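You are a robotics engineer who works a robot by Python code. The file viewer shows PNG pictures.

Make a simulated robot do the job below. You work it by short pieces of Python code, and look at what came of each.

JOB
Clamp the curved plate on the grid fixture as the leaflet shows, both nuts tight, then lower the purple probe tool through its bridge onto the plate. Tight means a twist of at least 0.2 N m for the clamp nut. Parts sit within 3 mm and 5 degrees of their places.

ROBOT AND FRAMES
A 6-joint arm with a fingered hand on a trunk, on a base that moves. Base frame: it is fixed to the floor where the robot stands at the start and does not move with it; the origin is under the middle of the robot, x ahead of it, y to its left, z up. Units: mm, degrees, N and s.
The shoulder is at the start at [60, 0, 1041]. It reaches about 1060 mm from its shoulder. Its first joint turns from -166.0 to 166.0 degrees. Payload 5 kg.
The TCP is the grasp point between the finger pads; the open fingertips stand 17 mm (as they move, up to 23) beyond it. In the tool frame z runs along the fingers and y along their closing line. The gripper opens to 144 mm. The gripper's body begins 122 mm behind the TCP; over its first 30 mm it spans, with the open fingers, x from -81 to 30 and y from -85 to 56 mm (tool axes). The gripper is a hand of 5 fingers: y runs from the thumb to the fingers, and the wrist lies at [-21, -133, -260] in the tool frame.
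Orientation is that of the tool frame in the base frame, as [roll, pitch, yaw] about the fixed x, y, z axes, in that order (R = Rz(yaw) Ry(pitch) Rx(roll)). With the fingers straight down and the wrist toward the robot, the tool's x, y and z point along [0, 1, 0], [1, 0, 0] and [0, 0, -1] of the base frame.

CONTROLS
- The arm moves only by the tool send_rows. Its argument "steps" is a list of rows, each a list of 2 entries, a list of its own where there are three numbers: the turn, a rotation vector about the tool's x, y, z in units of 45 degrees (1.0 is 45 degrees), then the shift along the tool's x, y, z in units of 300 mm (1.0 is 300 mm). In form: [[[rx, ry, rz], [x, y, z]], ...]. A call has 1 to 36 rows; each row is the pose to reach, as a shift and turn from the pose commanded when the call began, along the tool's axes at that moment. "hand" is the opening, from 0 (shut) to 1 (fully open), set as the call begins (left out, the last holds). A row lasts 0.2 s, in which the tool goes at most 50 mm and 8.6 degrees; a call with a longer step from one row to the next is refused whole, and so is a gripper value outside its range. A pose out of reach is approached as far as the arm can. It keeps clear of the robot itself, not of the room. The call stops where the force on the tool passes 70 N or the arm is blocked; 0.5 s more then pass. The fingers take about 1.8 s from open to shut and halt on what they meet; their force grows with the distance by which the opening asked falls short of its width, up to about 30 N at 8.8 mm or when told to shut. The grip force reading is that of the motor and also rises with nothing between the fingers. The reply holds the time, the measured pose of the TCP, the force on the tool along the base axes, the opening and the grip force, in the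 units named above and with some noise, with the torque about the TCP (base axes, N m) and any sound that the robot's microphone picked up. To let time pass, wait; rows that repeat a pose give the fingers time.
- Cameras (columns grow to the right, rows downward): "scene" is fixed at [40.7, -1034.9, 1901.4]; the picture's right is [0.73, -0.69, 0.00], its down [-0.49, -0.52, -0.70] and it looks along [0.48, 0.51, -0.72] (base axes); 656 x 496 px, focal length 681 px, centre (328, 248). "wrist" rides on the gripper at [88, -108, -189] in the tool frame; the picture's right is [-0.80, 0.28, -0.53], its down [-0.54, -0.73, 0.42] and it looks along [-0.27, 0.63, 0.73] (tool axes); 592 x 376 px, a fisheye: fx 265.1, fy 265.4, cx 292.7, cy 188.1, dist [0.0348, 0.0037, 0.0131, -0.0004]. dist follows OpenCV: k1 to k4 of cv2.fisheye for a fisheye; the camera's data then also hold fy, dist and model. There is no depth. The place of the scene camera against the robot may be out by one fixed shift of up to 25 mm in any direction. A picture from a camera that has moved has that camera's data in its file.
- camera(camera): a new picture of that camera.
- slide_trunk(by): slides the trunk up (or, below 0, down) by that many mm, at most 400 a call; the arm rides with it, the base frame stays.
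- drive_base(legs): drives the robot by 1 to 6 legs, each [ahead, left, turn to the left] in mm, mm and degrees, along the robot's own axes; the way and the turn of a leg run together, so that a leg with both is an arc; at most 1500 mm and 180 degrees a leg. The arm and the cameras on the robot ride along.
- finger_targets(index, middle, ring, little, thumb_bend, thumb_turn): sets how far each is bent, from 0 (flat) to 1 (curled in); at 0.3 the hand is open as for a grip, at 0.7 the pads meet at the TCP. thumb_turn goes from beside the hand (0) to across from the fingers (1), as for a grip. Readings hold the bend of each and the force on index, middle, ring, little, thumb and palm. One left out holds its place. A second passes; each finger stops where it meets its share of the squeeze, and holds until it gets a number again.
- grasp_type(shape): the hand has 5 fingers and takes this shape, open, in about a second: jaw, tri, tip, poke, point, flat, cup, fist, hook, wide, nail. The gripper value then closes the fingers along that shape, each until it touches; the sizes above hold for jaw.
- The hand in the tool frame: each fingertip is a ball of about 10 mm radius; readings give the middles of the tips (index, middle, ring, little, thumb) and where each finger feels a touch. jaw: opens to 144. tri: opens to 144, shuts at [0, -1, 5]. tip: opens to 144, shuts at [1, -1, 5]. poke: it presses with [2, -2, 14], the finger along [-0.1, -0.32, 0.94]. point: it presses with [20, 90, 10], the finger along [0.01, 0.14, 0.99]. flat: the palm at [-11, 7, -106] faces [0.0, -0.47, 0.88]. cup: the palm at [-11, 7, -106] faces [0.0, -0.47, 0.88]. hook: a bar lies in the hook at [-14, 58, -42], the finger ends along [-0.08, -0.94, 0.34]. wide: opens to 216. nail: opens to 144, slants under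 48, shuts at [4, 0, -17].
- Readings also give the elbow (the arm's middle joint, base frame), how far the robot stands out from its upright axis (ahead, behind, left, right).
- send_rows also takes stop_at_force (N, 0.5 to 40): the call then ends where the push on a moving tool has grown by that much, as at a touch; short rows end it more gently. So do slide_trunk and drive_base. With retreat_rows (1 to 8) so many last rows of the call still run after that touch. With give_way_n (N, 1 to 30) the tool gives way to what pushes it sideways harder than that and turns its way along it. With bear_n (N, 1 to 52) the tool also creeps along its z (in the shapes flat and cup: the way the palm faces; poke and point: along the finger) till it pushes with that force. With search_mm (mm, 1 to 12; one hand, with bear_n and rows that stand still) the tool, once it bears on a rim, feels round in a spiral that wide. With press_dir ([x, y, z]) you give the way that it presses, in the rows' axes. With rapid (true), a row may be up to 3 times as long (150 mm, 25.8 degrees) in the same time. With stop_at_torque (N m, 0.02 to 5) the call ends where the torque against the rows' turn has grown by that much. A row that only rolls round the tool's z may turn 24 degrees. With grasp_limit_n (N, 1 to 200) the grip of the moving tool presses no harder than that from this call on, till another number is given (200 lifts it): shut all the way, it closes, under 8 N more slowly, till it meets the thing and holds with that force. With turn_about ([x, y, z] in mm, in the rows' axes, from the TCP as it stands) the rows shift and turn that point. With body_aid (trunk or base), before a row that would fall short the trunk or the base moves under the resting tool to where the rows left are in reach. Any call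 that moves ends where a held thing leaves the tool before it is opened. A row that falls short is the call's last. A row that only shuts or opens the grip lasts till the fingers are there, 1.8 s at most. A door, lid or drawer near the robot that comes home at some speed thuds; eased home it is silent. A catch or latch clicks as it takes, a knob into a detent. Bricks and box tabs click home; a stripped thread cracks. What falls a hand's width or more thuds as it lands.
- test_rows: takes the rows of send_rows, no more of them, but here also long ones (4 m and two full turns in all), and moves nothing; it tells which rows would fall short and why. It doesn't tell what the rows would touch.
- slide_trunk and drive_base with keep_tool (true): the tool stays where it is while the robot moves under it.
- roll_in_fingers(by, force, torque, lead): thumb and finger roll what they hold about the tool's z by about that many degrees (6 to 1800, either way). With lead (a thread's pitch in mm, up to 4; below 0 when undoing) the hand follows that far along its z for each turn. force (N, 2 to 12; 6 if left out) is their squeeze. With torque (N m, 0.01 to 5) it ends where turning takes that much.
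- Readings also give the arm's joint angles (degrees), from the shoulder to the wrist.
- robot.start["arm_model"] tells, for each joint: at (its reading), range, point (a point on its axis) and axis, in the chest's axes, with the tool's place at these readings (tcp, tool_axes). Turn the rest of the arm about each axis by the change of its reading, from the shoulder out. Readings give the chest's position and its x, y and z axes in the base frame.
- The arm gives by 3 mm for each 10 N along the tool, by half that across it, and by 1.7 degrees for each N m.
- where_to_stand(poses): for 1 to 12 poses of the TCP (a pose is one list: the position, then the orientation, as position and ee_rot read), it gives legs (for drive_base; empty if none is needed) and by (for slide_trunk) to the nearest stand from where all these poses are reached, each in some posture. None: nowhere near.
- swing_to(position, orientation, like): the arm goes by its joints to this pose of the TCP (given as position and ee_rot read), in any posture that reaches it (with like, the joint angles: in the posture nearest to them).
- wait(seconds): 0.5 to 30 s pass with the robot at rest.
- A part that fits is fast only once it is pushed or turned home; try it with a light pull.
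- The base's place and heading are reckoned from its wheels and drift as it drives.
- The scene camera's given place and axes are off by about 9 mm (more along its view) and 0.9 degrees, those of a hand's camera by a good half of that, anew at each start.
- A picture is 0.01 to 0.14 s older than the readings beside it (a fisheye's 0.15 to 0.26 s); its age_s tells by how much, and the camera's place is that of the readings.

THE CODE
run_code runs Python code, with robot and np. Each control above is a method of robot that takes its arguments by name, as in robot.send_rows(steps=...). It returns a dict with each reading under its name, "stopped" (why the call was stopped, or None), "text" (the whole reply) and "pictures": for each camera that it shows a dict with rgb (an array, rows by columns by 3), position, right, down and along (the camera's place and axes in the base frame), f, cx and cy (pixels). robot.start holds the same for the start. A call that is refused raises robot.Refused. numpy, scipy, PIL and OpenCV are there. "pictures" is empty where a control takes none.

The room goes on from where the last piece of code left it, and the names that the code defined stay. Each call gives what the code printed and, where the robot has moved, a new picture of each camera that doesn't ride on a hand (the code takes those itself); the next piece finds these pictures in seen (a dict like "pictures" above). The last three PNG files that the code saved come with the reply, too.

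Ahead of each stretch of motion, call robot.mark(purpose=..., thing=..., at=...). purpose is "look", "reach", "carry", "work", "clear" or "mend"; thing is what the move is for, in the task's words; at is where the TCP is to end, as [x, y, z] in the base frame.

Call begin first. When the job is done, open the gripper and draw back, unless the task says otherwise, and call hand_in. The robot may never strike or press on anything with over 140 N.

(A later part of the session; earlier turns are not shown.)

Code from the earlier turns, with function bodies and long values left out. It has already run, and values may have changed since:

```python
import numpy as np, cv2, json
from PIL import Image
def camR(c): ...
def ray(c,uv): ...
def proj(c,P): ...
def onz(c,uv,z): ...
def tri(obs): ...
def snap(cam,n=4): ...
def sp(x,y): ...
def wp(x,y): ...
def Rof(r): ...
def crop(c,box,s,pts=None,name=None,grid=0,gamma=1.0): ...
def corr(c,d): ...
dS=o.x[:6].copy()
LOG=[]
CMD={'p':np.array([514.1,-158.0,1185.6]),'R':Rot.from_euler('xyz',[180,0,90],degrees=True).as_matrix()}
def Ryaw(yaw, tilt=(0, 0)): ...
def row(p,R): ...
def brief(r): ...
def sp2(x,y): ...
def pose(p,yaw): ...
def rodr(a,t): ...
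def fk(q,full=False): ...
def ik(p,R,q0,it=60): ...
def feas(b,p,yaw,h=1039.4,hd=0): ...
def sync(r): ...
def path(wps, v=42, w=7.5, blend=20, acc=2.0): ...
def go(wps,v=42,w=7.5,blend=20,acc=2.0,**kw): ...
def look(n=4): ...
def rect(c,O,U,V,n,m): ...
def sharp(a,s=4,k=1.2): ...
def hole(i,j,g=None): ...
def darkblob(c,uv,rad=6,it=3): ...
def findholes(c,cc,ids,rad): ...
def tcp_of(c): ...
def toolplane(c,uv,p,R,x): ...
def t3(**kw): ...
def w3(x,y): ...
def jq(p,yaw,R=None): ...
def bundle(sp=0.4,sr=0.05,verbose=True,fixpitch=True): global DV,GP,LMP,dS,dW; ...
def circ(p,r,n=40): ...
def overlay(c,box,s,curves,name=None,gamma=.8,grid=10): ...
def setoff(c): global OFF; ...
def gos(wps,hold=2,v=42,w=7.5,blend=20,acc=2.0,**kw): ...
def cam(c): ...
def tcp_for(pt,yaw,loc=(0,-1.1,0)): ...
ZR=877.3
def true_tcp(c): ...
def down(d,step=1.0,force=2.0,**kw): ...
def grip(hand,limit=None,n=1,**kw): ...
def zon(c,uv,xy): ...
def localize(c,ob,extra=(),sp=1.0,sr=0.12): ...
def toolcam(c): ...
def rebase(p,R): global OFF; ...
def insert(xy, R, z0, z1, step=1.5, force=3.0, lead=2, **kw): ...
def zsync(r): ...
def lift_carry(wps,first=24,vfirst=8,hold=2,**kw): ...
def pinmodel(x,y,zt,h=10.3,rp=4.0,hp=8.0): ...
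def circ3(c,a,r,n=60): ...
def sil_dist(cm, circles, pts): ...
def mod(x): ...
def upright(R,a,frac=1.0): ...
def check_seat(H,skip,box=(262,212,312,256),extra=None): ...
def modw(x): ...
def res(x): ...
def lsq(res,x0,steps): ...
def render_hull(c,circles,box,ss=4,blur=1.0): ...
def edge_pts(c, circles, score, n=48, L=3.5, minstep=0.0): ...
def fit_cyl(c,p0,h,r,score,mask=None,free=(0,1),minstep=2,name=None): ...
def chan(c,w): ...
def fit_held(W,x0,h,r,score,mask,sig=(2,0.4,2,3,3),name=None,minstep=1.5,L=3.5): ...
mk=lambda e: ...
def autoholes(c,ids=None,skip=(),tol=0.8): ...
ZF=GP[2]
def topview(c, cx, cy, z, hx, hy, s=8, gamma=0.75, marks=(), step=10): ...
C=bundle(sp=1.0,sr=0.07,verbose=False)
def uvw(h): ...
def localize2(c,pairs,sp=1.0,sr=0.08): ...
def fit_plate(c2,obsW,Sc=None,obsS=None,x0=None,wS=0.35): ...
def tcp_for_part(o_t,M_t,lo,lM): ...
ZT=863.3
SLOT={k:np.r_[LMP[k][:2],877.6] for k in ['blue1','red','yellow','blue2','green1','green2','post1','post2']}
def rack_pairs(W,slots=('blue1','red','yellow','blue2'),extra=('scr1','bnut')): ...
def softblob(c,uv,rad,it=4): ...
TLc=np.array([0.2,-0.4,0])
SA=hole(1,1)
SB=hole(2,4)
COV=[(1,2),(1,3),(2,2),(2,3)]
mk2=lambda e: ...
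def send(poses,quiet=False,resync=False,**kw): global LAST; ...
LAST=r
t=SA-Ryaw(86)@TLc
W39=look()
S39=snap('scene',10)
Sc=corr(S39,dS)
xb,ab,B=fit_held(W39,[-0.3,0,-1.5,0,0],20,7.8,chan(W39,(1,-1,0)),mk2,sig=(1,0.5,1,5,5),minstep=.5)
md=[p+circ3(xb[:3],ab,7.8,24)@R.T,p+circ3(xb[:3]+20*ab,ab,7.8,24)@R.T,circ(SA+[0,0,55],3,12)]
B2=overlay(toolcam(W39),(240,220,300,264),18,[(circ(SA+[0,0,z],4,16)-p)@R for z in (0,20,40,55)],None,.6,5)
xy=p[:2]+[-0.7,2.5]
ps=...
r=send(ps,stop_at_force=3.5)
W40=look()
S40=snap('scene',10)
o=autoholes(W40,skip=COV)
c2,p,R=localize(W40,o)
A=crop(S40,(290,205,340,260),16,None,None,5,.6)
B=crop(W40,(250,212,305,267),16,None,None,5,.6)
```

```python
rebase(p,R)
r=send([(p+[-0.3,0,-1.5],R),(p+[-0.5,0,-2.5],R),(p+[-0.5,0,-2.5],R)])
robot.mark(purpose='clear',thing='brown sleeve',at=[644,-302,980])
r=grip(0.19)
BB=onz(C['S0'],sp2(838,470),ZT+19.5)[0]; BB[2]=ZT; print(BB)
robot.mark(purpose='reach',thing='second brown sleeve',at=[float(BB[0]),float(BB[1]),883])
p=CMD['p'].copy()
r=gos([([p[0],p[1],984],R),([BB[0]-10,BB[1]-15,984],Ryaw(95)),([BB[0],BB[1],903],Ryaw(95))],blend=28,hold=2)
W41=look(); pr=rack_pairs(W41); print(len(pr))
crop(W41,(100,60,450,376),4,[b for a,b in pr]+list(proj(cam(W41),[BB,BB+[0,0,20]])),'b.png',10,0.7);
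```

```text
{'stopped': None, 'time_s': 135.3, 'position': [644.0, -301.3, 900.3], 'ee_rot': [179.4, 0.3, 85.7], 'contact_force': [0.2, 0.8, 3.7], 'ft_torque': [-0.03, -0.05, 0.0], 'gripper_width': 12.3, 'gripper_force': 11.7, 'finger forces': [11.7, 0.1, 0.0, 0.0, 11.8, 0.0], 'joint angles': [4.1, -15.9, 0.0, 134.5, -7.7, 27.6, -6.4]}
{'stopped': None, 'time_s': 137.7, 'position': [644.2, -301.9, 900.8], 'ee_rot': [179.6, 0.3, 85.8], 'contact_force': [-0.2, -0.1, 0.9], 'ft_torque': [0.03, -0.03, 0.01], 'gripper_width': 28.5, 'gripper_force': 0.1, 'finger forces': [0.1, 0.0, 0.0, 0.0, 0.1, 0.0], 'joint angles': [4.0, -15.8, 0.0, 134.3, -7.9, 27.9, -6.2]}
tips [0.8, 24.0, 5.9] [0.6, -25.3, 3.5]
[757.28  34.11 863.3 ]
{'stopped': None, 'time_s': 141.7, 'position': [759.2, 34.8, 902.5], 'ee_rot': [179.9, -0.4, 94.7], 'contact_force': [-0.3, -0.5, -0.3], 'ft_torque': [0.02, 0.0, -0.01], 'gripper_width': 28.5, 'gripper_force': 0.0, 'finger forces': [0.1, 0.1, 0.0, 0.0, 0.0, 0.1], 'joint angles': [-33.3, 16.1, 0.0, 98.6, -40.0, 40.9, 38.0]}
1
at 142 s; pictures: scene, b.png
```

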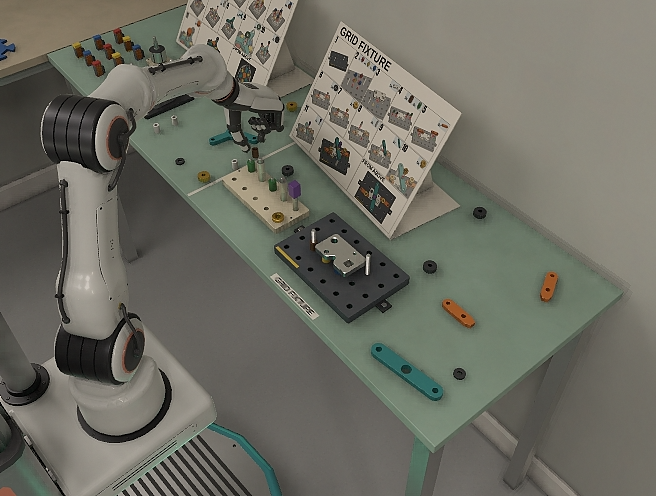

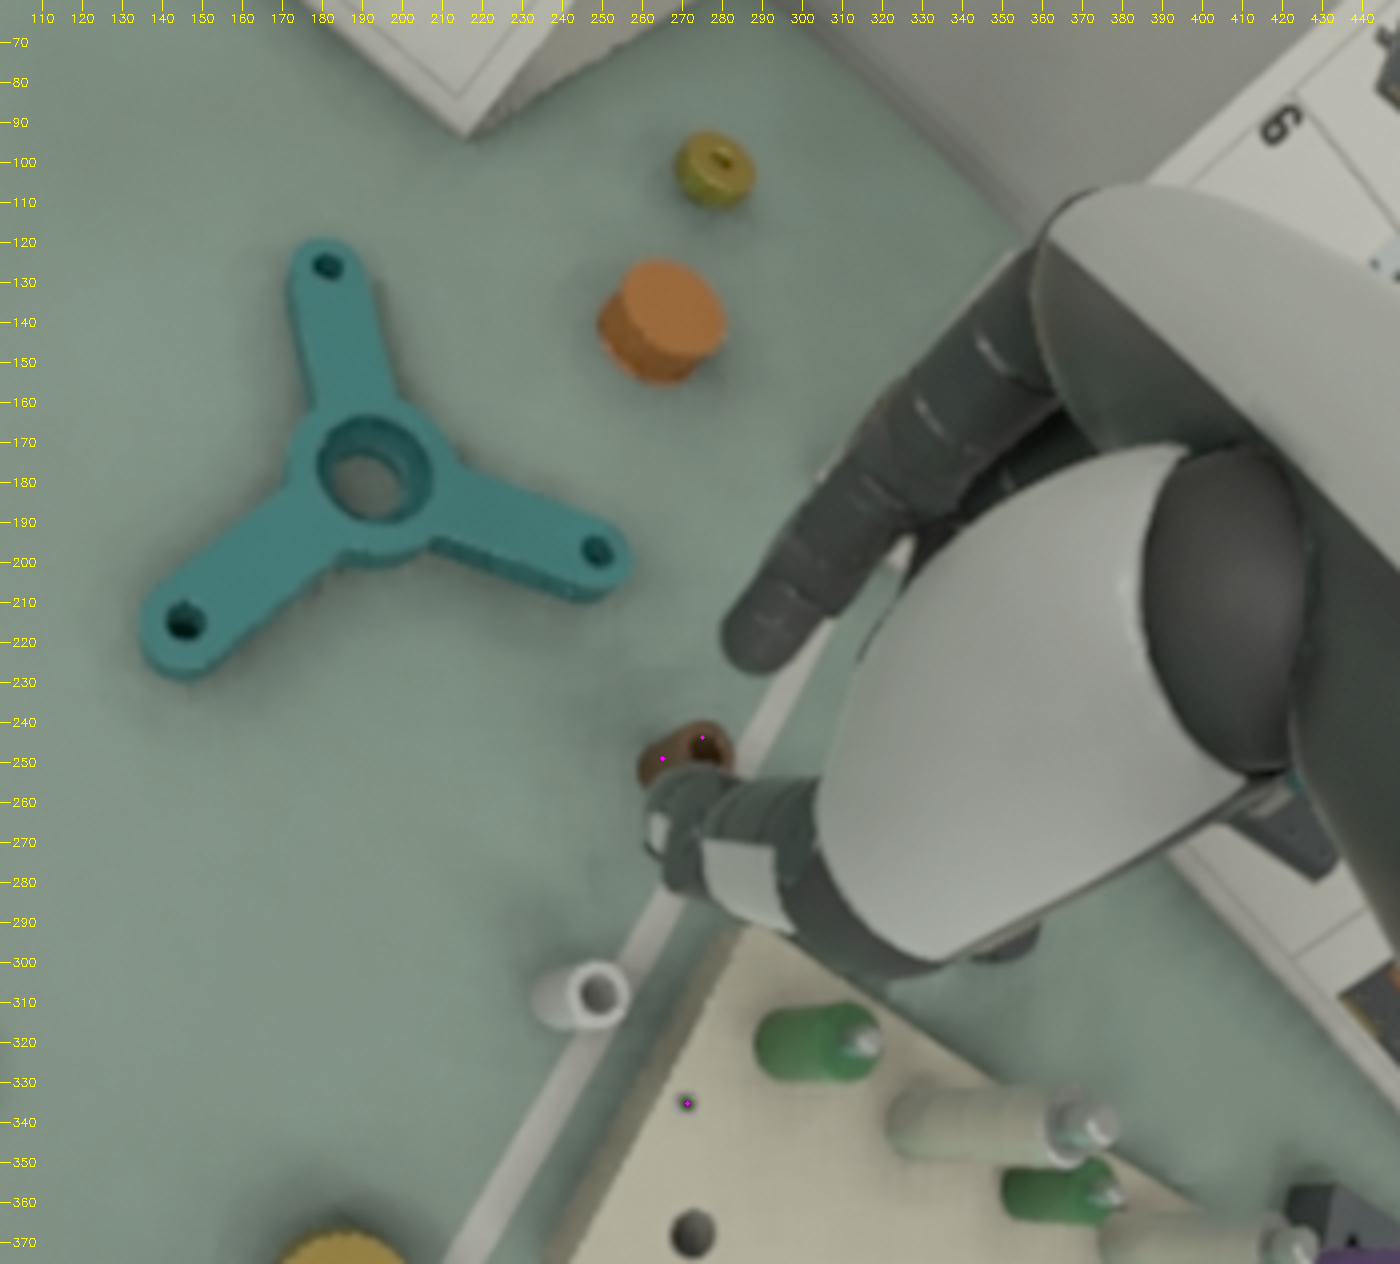

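```python
u=darkblob(W41,(275.8,246.3),4.5); print(u)
c2,p,R=localize2(W41,pr+[(BB+[0,0,19.5],u),(SLOT['blue1'],(272.7,367.7))])
x=fit_cyl(c2,BB,20,7.8,-chan(W41,(0,1,0)),lambda e:e[1]<250.5 or e[0]<260,(0,1),name='b.png'); print('in tool',(np.r_[x[:2],ZT]-p)@R)
rebase(p,R); TLc=np.array([0.3,-0.4,0])
t=np.r_[x[:2],ZT]-R@TLc
assert np.linalg.norm(t[:2]-p[:2])<5
r=gos([([t[0],t[1],896],R),([t[0],t[1],882.5],R)],v=7,acc=1,blend=2,hold=0)
r=grip(0,12); print(r.get('touch'))
W42=look()
assert r['gripper_width']>8
robot.mark(purpose='carry',thing='second brown sleeve',at=[float(SB[0]),float(SB[1]),900])
p=CMD['p'].copy(); t=SB-Ryaw(86)@TLc
r=gos([([p[0],p[1],985],R),([t[0]+5,t[1]+30,985],Ryaw(86)),([t[0],t[1],972],Ryaw(86)),([t[0],t[1],962],Ryaw(86))],blend=25,v=40,hold=2); print(r.get('touch'))
W43=look(); S43=snap('scene',10); Sc=corr(S43,dS)
o=autoholes(W43,skip=COV); c2,p,R=localize(W43,o,sp=1.5,sr=.2)
xb,ab,B=fit_held(W43,[-0.3,0,-1,0,0],20.5,7.8,chan(W43,(1,-1,0)),mk2,sig=(1,0.5,1,2,2),minstep=.5)
print('bottom - stud',p+R@(xb[:3]+20*ab)-SB,'axis',R@ab)
md=[p+circ3(xb[:3],ab,7.8,24)@R.T,p+circ3(xb[:3]+20.5*ab,ab,7.8,24)@R.T,circ(SB+[0,0,55],3,12)]
A=overlay(Sc,(347,226,391,270),18,md,None,.6,5)
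Image.fromarray(np.hstack([B,A])).save('a.png')
```

```text
[275.83 247.12]
loc2 rms 0.38 [-0.75 -2.3   0.12  0.06 -0.03 -0.01] tcp [759.29  35.71 902.88] OFF [ 2.    1.6  -0.12]
cyl [756.51  33.6   20.     7.8 ] n 30 rms px 0.21
in tool [-2.19 -3.02 39.55]
{'stopped': None, 'time_s': 142.9, 'position': [754.6, 31.9, 882.9], 'ee_rot': [179.9, -0.4, 94.7], 'contact_force': [-0.8, -0.3, 0.1], 'ft_torque': [0.0, -0.04, 0.01], 'gripper_width': 28.5, 'gripper_force': 0.1, 'finger forces': [0.0, 0.0, 0.0, 0.1, 0.0, 0.0], 'joint angles': [-33.3, 16.7, 0.0, 100.7, -41.2, 38.2, 41.1]}
{'stopped': None, 'time_s': 144.4, 'position': [754.4, 32.0, 882.8], 'ee_rot': [179.9, -0.4, 94.7], 'contact_force': [-0.5, -0.4, 0.5], 'ft_torque': [-0.01, -0.04, -0.01], 'gripper_width': 12.8, 'gripper_force': 11.7, 'finger forces': [11.5, 0.1, 0.0, 0.0, 11.4, 0.0], 'joint angles': [-33.3, 16.7, 0.0, 100.7, -41.3, 38.2, 41.2]}
tips [1.7, 13.5, 4.9] [-1.0, -17.4, 4.2]
[[0.2, 6.3, 4.7], None, None, None, [-2.3, -9.5, 3.9]]
{'stopped': None, 'time_s': 149.2, 'position': [671.7, -425.7, 965.0], 'ee_rot': [179.9, 0.3, 86.1], 'contact_force': [-0.8, -0.7, 0.6], 'ft_torque': [0.0, -0.01, -0.02], 'gripper_width': 10.4, 'gripper_force': 11.6, 'finger forces': [10.4, 0.1, 0.1, 0.0, 10.2, 0.0], 'joint angles': [22.9, -9.5, 0.0, 119.2, 8.3, 42.0, -42.1]}
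[[0.1, 6.6, 5.7], None, None, None, [-1.5, -7.8, 3.7]]
loc n 16 rms 0.09 corr [ 0.17 -1.6  -0.12 -0.02 -0.03 -0.06] tcp [ 672.48 -425.53  964.5 ] OFF [-2.6  -0.39  2.5 ] rot [-0.11 -0.36 -0.32]
held [-0.64 -0.72  0.55  3.1  -1.33] n 21 rms 0.23
bottom - stud [-4.06 -1.83 63.58] axis [-0.05 -0.03 -1.  ]
at 149 s; pictures: scene, b.png, a.png
```

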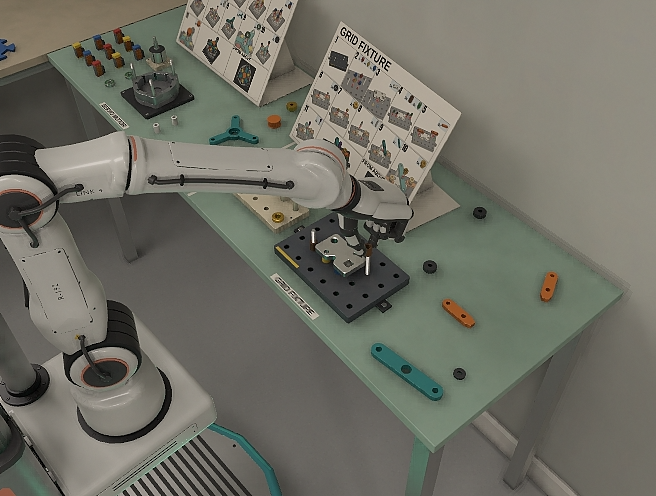

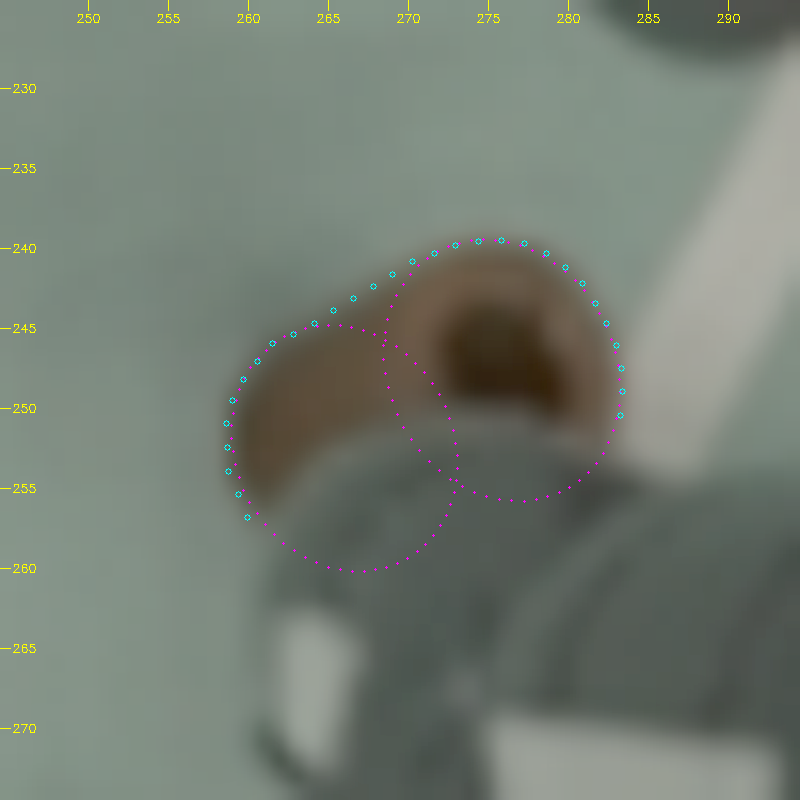

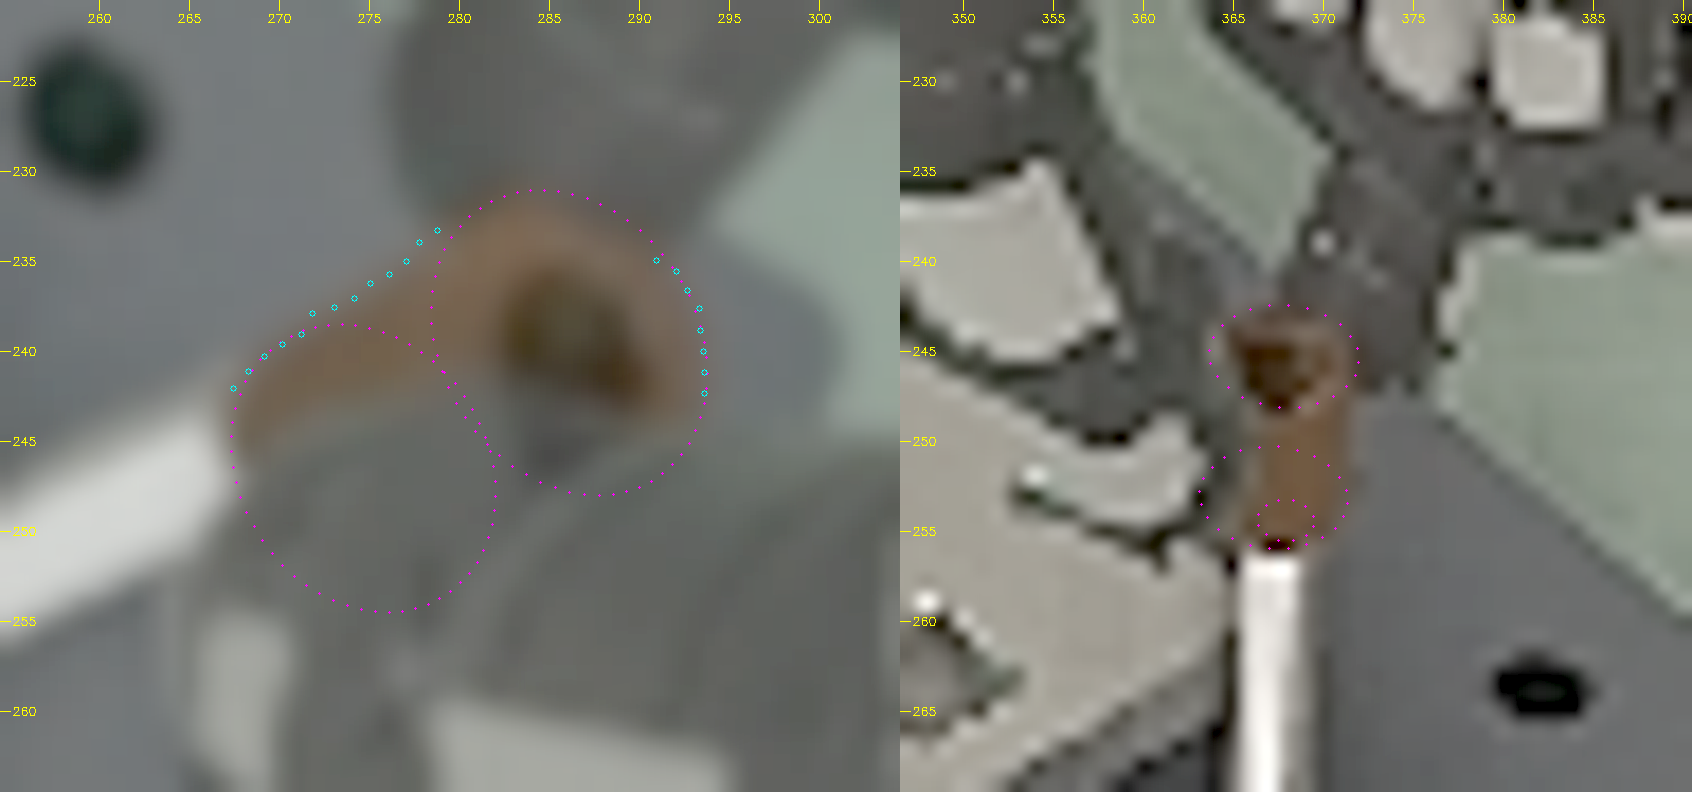

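```python
rebase(p,R)
xy=p[:2]+[3.4,1.7]
ps=[(np.r_[p[:2]+(xy-p[:2])*.6,p[2]-2],R),(np.r_[xy,p[2]-4],R)]+[(np.r_[xy,p[2]-4-1.3*i],R) for i in range(1,10)]+[(np.r_[xy,p[2]-15.7-4.2*i],R) for i in range(1,12)]
ps+=[(np.r_[xy,901.5],R)]
print(ps[-2][0])
r=send(ps,stop_at_force=3.5); print(r.get('touch'))
W44=look(); S44=snap('scene',10)
o=autoholes(W44,skip=COV); c2,p,R=localize(W44,o,sp=1.5,sr=.2); print('stud in tool',(np.r_[SB[:2],p[2]]-p)@R)
A=crop(S44,(345,230,395,285),16,None,None,5,.6); B=crop(W44,(250,212,305,267),16,None,None,5,.6)
Image.fromarray(np.hstack([B,A])).save('a.png')
```

```text
[ 675.88 -423.83  902.6 ]
{'stopped': None, 'time_s': 154.1, 'position': [676.5, -425.3, 902.1], 'ee_rot': [179.8, 0.3, 86.2], 'contact_force': [-0.1, -1.8, 3.3], 'ft_torque': [-0.02, -0.02, -0.02], 'gripper_width': 11.9, 'gripper_force': 11.6, 'finger forces': [10.8, 0.0, 0.0, 0.0, 12.1, 0.1], 'joint angles': [22.4, -5.6, 0.0, 124.5, 16.1, 31.8, -45.1]}
[[-0.7, 7.2, 4.7], None, None, None, [-0.1, -9.1, 2.9]]
loc n 15 rms 0.12 corr [ 0.25 -0.41  0.53 -0.13 -0.2  -0.16] tcp [ 676.66 -424.1   902.8 ] OFF [ 0.78 -0.27  1.3 ] rot [ 0.12 -0.03 -0.04]
stud in tool [-0.84 -1.91  0.01]
at 154 s; pictures: scene, a.png
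```

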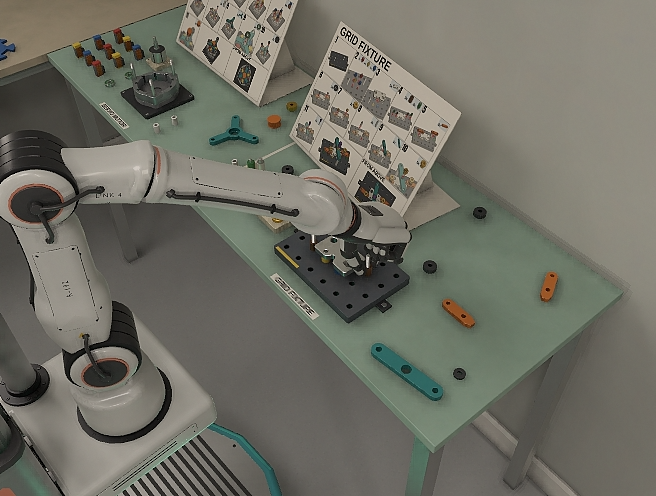

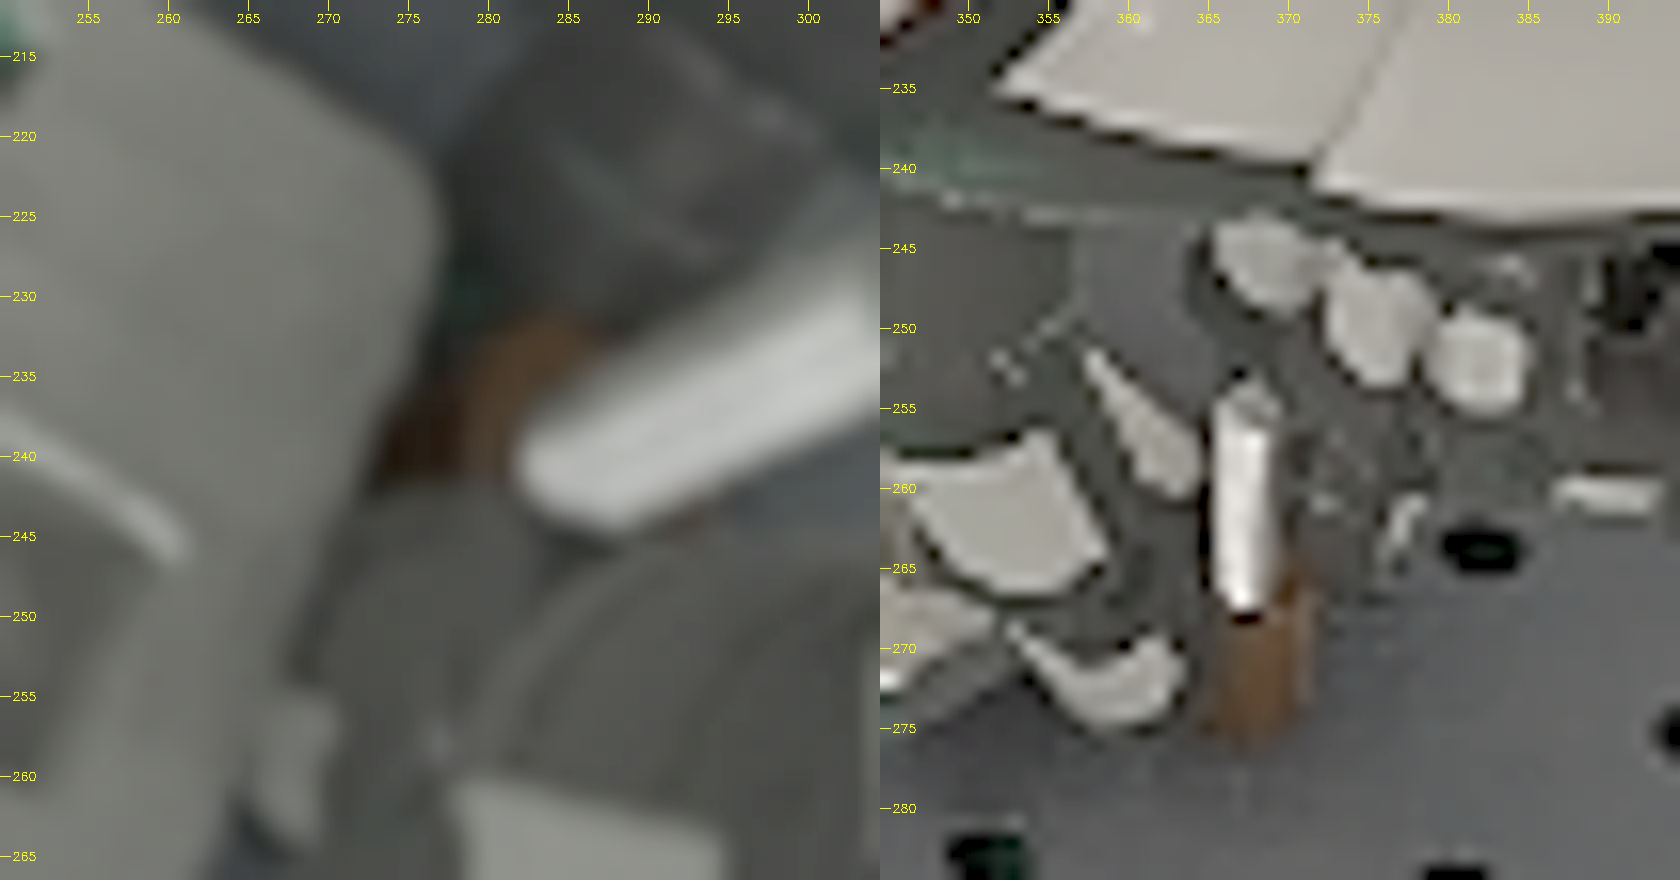

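```python
rebase(p,R)
for P,z,y in [(hole(1,0),980,106),(hole(1,0),902,106),(hole(2,5),980,95),(hole(2,5),902,95)]:
    print(np.round(jq([P[0],P[1],z],y)[0]),robot.test_rows(steps=[row([P[0],P[1],z],Ryaw(y))])['text'].split('\n')[0][:120])
robot.mark(purpose='clear',thing='second brown sleeve',at=[676,-424,980])
r=send([(p+[-0.5,-0.6,0],R)]*2,hand=0.19)
G2=SLOT['green2'].copy(); G2[2]=ZR
robot.mark(purpose='reach',thing='green heel post',at=[float(G2[0]),float(G2[1]),900])
p=CMD['p'].copy()
r=gos([([p[0],p[1],986],R),([G2[0],G2[1],986],Ryaw(106)),([G2[0],G2[1],930],Ryaw(106))],blend=22,hold=2)
W45=look(); pr=rack_pairs(W45); c2,p,R=localize2(W45,pr,sp=1.5,sr=.15); print(len(pr))
x=fit_cyl(c2,G2,23.3,8.3,-chan(W45,(1,0,0)),lambda e:e[1]<250.5 or e[0]<260,(0,1,2,3),name='a.png'); print('in tool',(np.r_[x[:2],ZR]-p)@R)
crop(W45,(100,60,450,376),4,[b for a,b in pr],'b.png',10,0.7);
```

```text
[  5. -17. 124.   8.  47. -45.] every row is in reach
[  5. -13. 131.  18.  34. -50.] every row is in reach
[ 31.  -5. 112.  16.  52. -65.] every row is in reach
[ 31.  -1. 120.  26.  41. -72.] every row is in reach
{'stopped': None, 'time_s': 155.8, 'position': [675.4, -424.0, 901.5], 'ee_rot': [179.9, 0.3, 86.1], 'contact_force': [0.3, 0.3, -0.1], 'ft_torque': [0.02, -0.01, -0.01], 'gripper_width': 26.0, 'gripper_force': 0.0, 'finger forces': [0.0, 0.1, 0.0, 0.1, 0.1, 0.0], 'joint angles': [22.5, -5.5, 0.0, 124.5, 16.3, 31.7, -45.3]}
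{'stopped': None, 'time_s': 159.8, 'position': [702.4, -102.2, 930.1], 'ee_rot': [-179.9, -0.2, 105.6], 'contact_force': [-0.2, -0.8, 0.1], 'ft_torque': [0.0, -0.02, 0.0], 'gripper_width': 26.0, 'gripper_force': 0.0, 'finger forces': [0.0, 0.0, 0.0, 0.0, 0.1, 0.0], 'joint angles': [-18.2, -2.5, 0.0, 116.9, -11.4, 33.2, -3.7]}
loc2 rms 0.27 [-0.94 -1.24 -0.18  0.03 -0.08 -0.05] tcp [704.31 -99.62 929.94] OFF [ 2.82  1.14 -0.06]
6
cyl [ 701.78 -100.51   26.1     8.43] n 33 rms px 0.20
in tool [-0.38 -2.66 52.64]
at 160 s; pictures: scene, a.png, b.png
```

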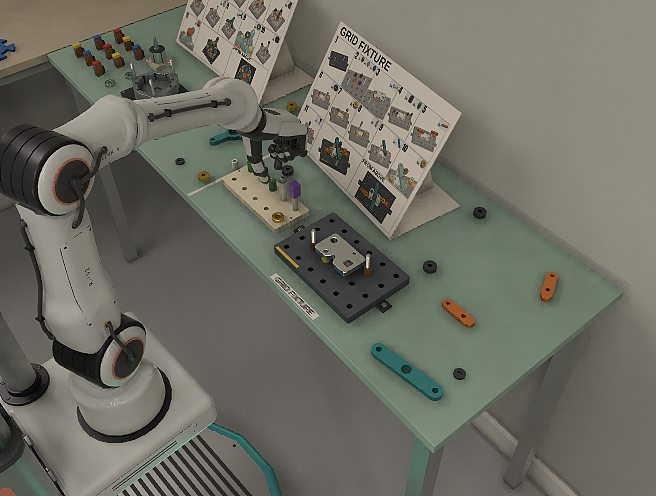

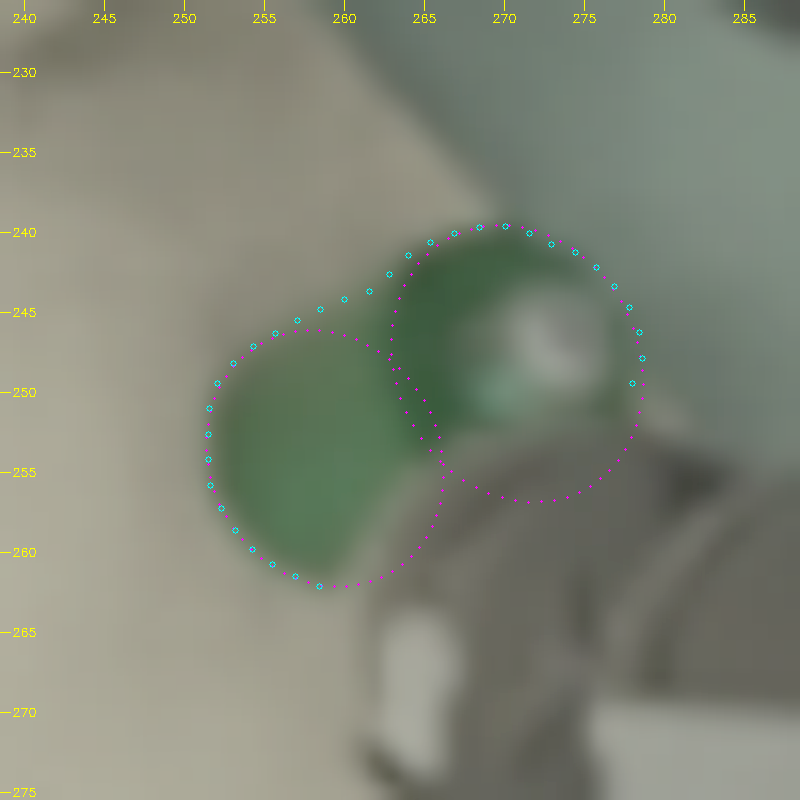

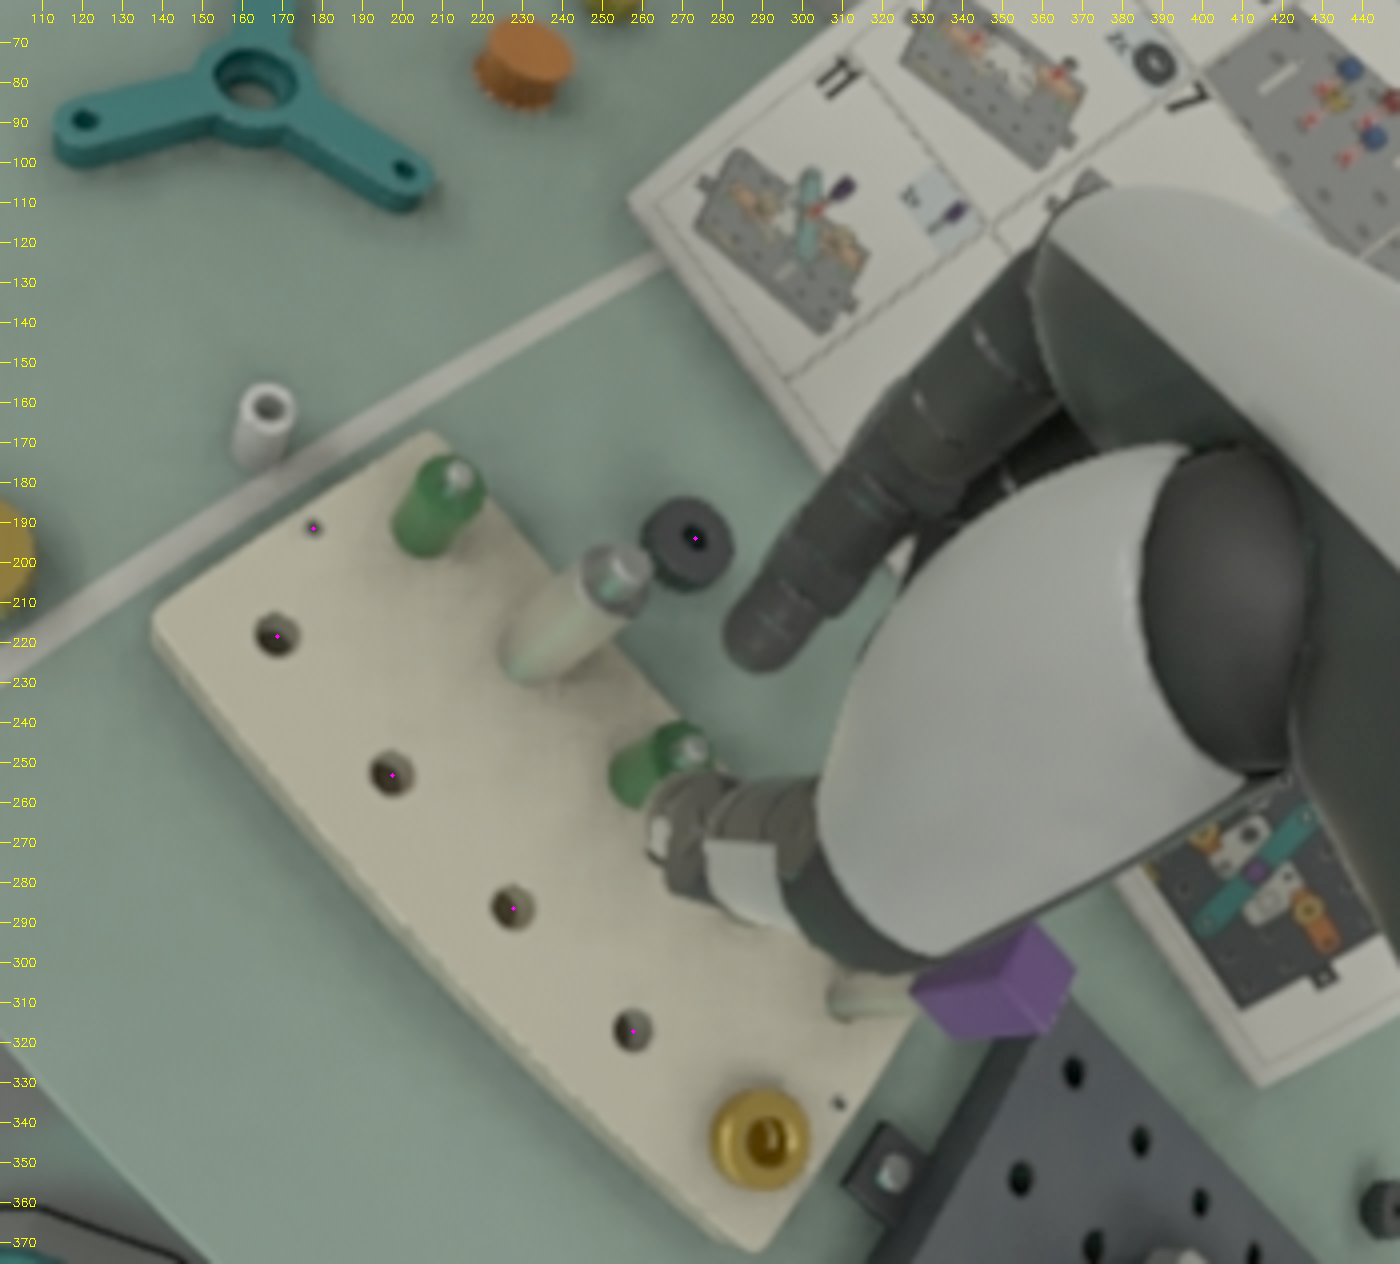

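```python
rebase(p,R); TLc=np.array([0.3,-0.6,0])
t=np.r_[x[:2],ZR]-R@TLc
r=gos([([t[0],t[1],915],R),([t[0],t[1],897.8],R)],v=9,acc=1,blend=4,hold=0,stop_at_force=4)
assert not r['stopped']
r=grip(0,12); print(r.get('touch'))
W46=look()
assert r['gripper_width']>8
H=hole(1,0)
robot.mark(purpose='carry',thing='green heel post',at=[float(H[0]),float(H[1]),901])
p=CMD['p'].copy(); t=H-Ryaw(106)@TLc
r=lift_carry([([p[0],p[1],955],R),([p[0]-35,p[1]-20,985],R),([t[0],t[1]+10,980],Ryaw(106)),([t[0],t[1],945],Ryaw(106)),([t[0],t[1],ZF+38.5],Ryaw(106))],first=12,vfirst=6)
W47=look(); S47=snap('scene',10); Sc=corr(S47,dS)
o=autoholes(W47,skip=COV+[(1,0)]); c2,p,R=localize(W47,o,sp=1.5,sr=.2)
mk3=lambda e:e[1]<243.5 and not (278<e[0]<293 and e[1]<234)
xa,aa,A=fit_held(W46,[0,-0.6,-4.2,0,0],24.5,8.4,chan(W46,(-1,1,0)),mk3,sig=(1,0.5,1,2,2),minstep=.4)
xb,ab,B=fit_held(W47,[0,-0.6,-4.2,0,0],24.5,8.4,chan(W47,(-1,1,0)),mk3,sig=(1,0.5,1,2,2),minstep=.4)
print('tip - hole',p+R@(xb[:3]+36.5*ab)-H,'axis',R@ab)
md=[p+circ3(xb[:3],ab,8.4,24)@R.T,p+circ3(xb[:3]+24.5*ab,ab,8.4,24)@R.T,p+circ3(xb[:3]+36.5*ab,ab,3,12)@R.T]
Image.fromarray(np.hstack([A,B])).save('a.png')
u=proj(Sc,H)[0]; overlay(Sc,(u[0]-22,u[1]-32,u[0]+22,u[1]+12),20,md,'b.png',.6,5);
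```

```text
{'stopped': None, 'time_s': 161.7, 'position': [700.5, -103.2, 898.0], 'ee_rot': [-179.9, -0.2, 105.6], 'contact_force': [-0.4, 0.2, -0.4], 'ft_torque': [0.0, 0.0, 0.01], 'gripper_width': 26.0, 'gripper_force': 0.1, 'finger forces': [0.1, 0.0, 0.1, 0.1, 0.0, 0.0], 'joint angles': [-18.2, -0.8, 0.0, 119.9, -10.5, 27.8, -1.6]}
{'stopped': None, 'time_s': 163.0, 'position': [700.7, -103.1, 897.9], 'ee_rot': [-179.9, -0.2, 105.6], 'contact_force': [0.5, -0.3, -0.1], 'ft_torque': [0.01, -0.04, -0.02], 'gripper_width': 13.0, 'gripper_force': 12.1, 'finger forces': [11.2, 0.0, 0.1, 0.1, 10.5, 0.1], 'joint angles': [-18.3, -0.8, 0.0, 120.0, -10.6, 27.7, -1.5]}
tips [1.0, 16.3, 6.2] [-0.5, -17.2, 4.6]
[[-0.3, 9.0, 6.1], None, None, None, [-0.6, -8.6, 3.9]]
{'stopped': None, 'time_s': 165.9, 'position': [645.7, -264.4, 919.8], 'ee_rot': [179.9, 0.0, 106.3], 'contact_force': [-0.4, 0.2, -0.6], 'ft_torque': [-0.03, 0.0, 0.0], 'gripper_width': 12.6, 'gripper_force': 12.2, 'finger forces': [11.2, 0.0, 0.0, 0.0, 11.2, 0.0], 'joint angles': [5.5, -14.3, 0.0, 130.1, 15.9, 36.6, -48.9]}
tips [1.0, 16.3, 6.2] [-0.5, -17.2, 4.6] [[0.2, 9.0, 6.2], None, None, None, [-1.3, -8.1, 4.3]]
loc n 7 rms 0.05 corr [ 0.66  0.77 -0.15  0.08 -0.18  0.02] tcp [ 646.28 -262.48  919.53] OFF [-0.27  0.08  0.42] rot [-0.17  0.17 -0.46]
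held [ 0.3  -0.53 -4.4   1.39  0.94] n 18 rms 0.38
held [ 0.42 -0.36 -5.1   0.97  1.99] n 21 rms 0.41
tip - hole [-0.96  1.41  7.76] axis [-0.02  0.03 -1.  ]
at 166 s; pictures: scene, a.png, b.png
```

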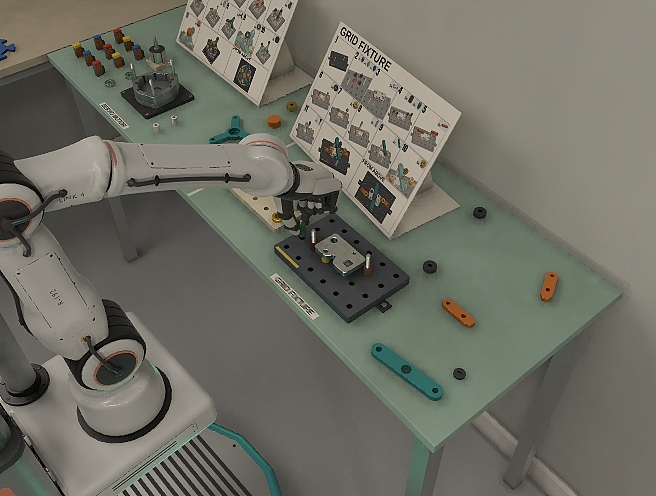

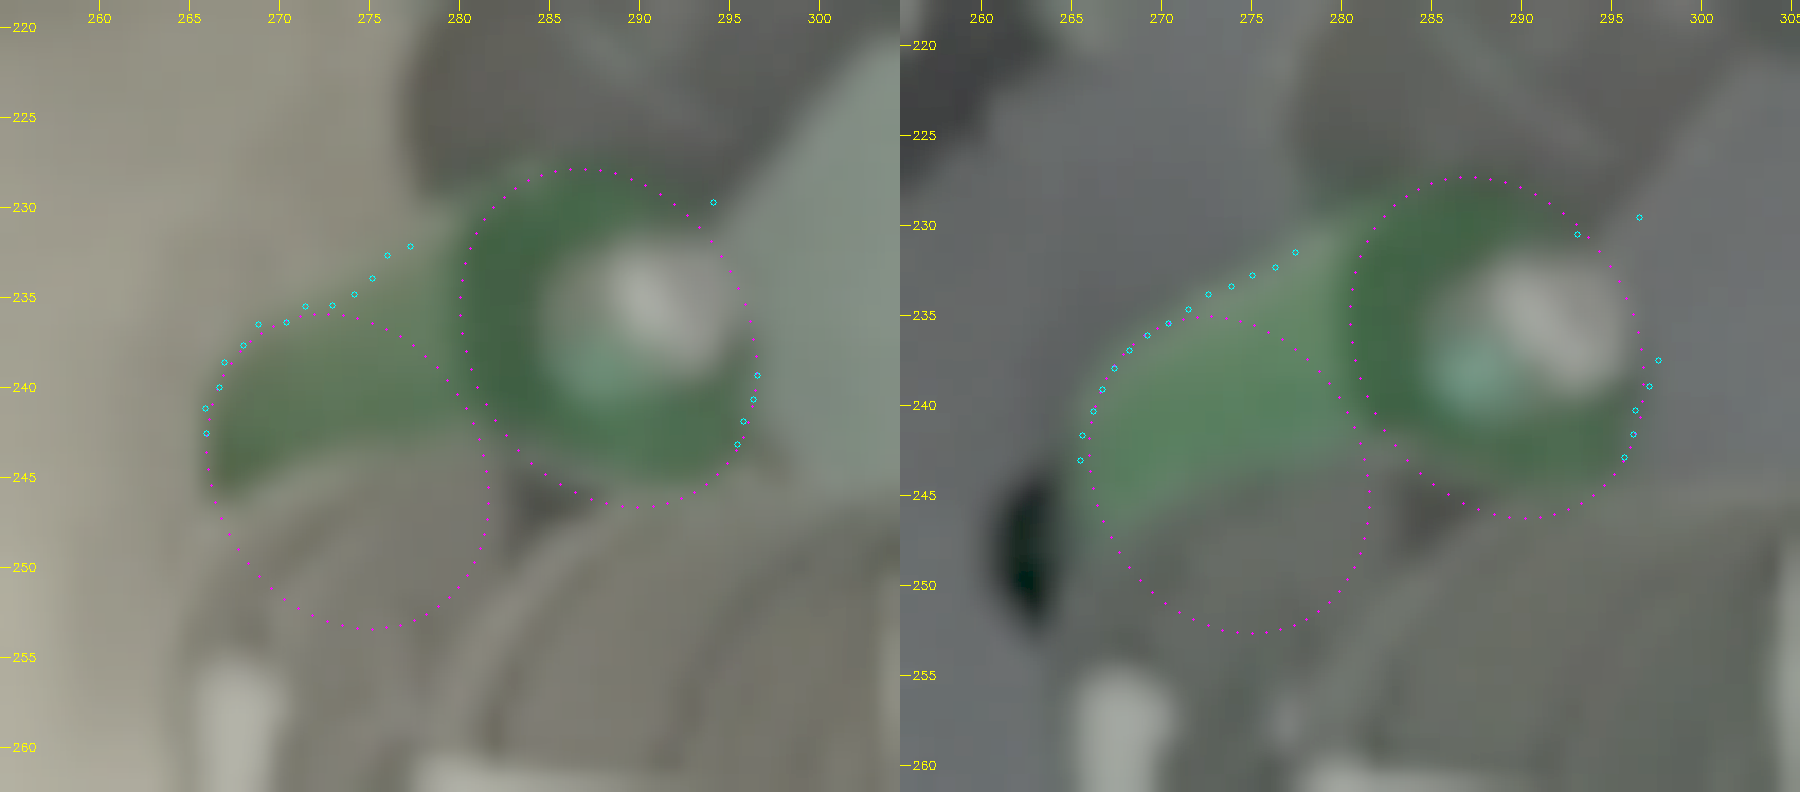

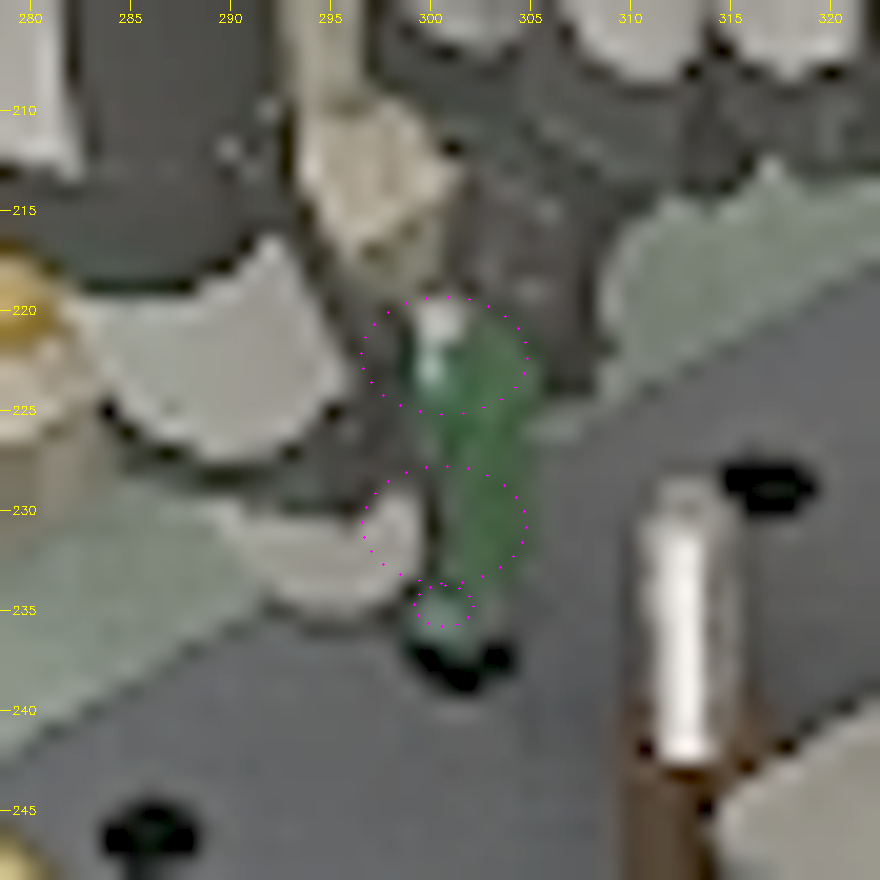

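```python
rebase(p,R)
r=insert(p[:2]+[0.6,-0.9],R,p[2]-4,ZF+17.5,1.4,3.5,lead=2)
W48=look(); S48=snap('scene',10); Sc=corr(S48,dS)
COV=COV+[(1,0)]
o=autoholes(W48,skip=COV); c2,p,R=localize(W48,o,sp=1.5,sr=.2); print('hole in tool',(H-p)@R)
seat=[circ(H,8.4,24),circ(H+[0,0,24.5],8.4,24)]
u=proj(Sc,H)[0]
Image.fromarray(np.hstack([overlay(c2,(256,218,306,262),20,seat,None,.6,5),overlay(Sc,(u[0]-22,u[1]-32,u[0]+22,u[1]+12),20,seat,None,.6,5)])).save('a.png')
```

```text
{'stopped': "stopped in row 14: the force on the tool changed by as much as was asked; the commanded pose now lies on the row's line, as far along as the tool got", 'time_s': 169.2, 'position': [646.0, -265.5, 901.3], 'ee_rot': [179.8, -0.1, 106.1], 'contact_force': [1.3, 1.1, 0.5], 'ft_torque': [0.04, -0.06, 0.0], 'gripper_width': 12.1, 'gripper_force': 12.1, 'finger forces': [12.6, 0.0, 0.0, 0.0, 10.7, 0.1], 'joint angles': [5.8, -13.1, 0.0, 131.7, 19.1, 33.8, -51.1]}
tips [1.0, 16.3, 6.2] [-0.5, -17.2, 4.6] [[0.7, 8.8, 5.5], None, None, None, [-0.8, -8.2, 3.8]]
loc n 7 rms 0.04 corr [-0.49 -0.09 -0.01  0.06 -0.04  0.09] tcp [ 646.68 -263.94  902.06] OFF [-0.2  -0.56  0.91] rot [-0.06 -0.12  0.11]
hole in tool [ 1.65 -0.43 21.65]
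at 169 s; pictures: scene, a.png
```

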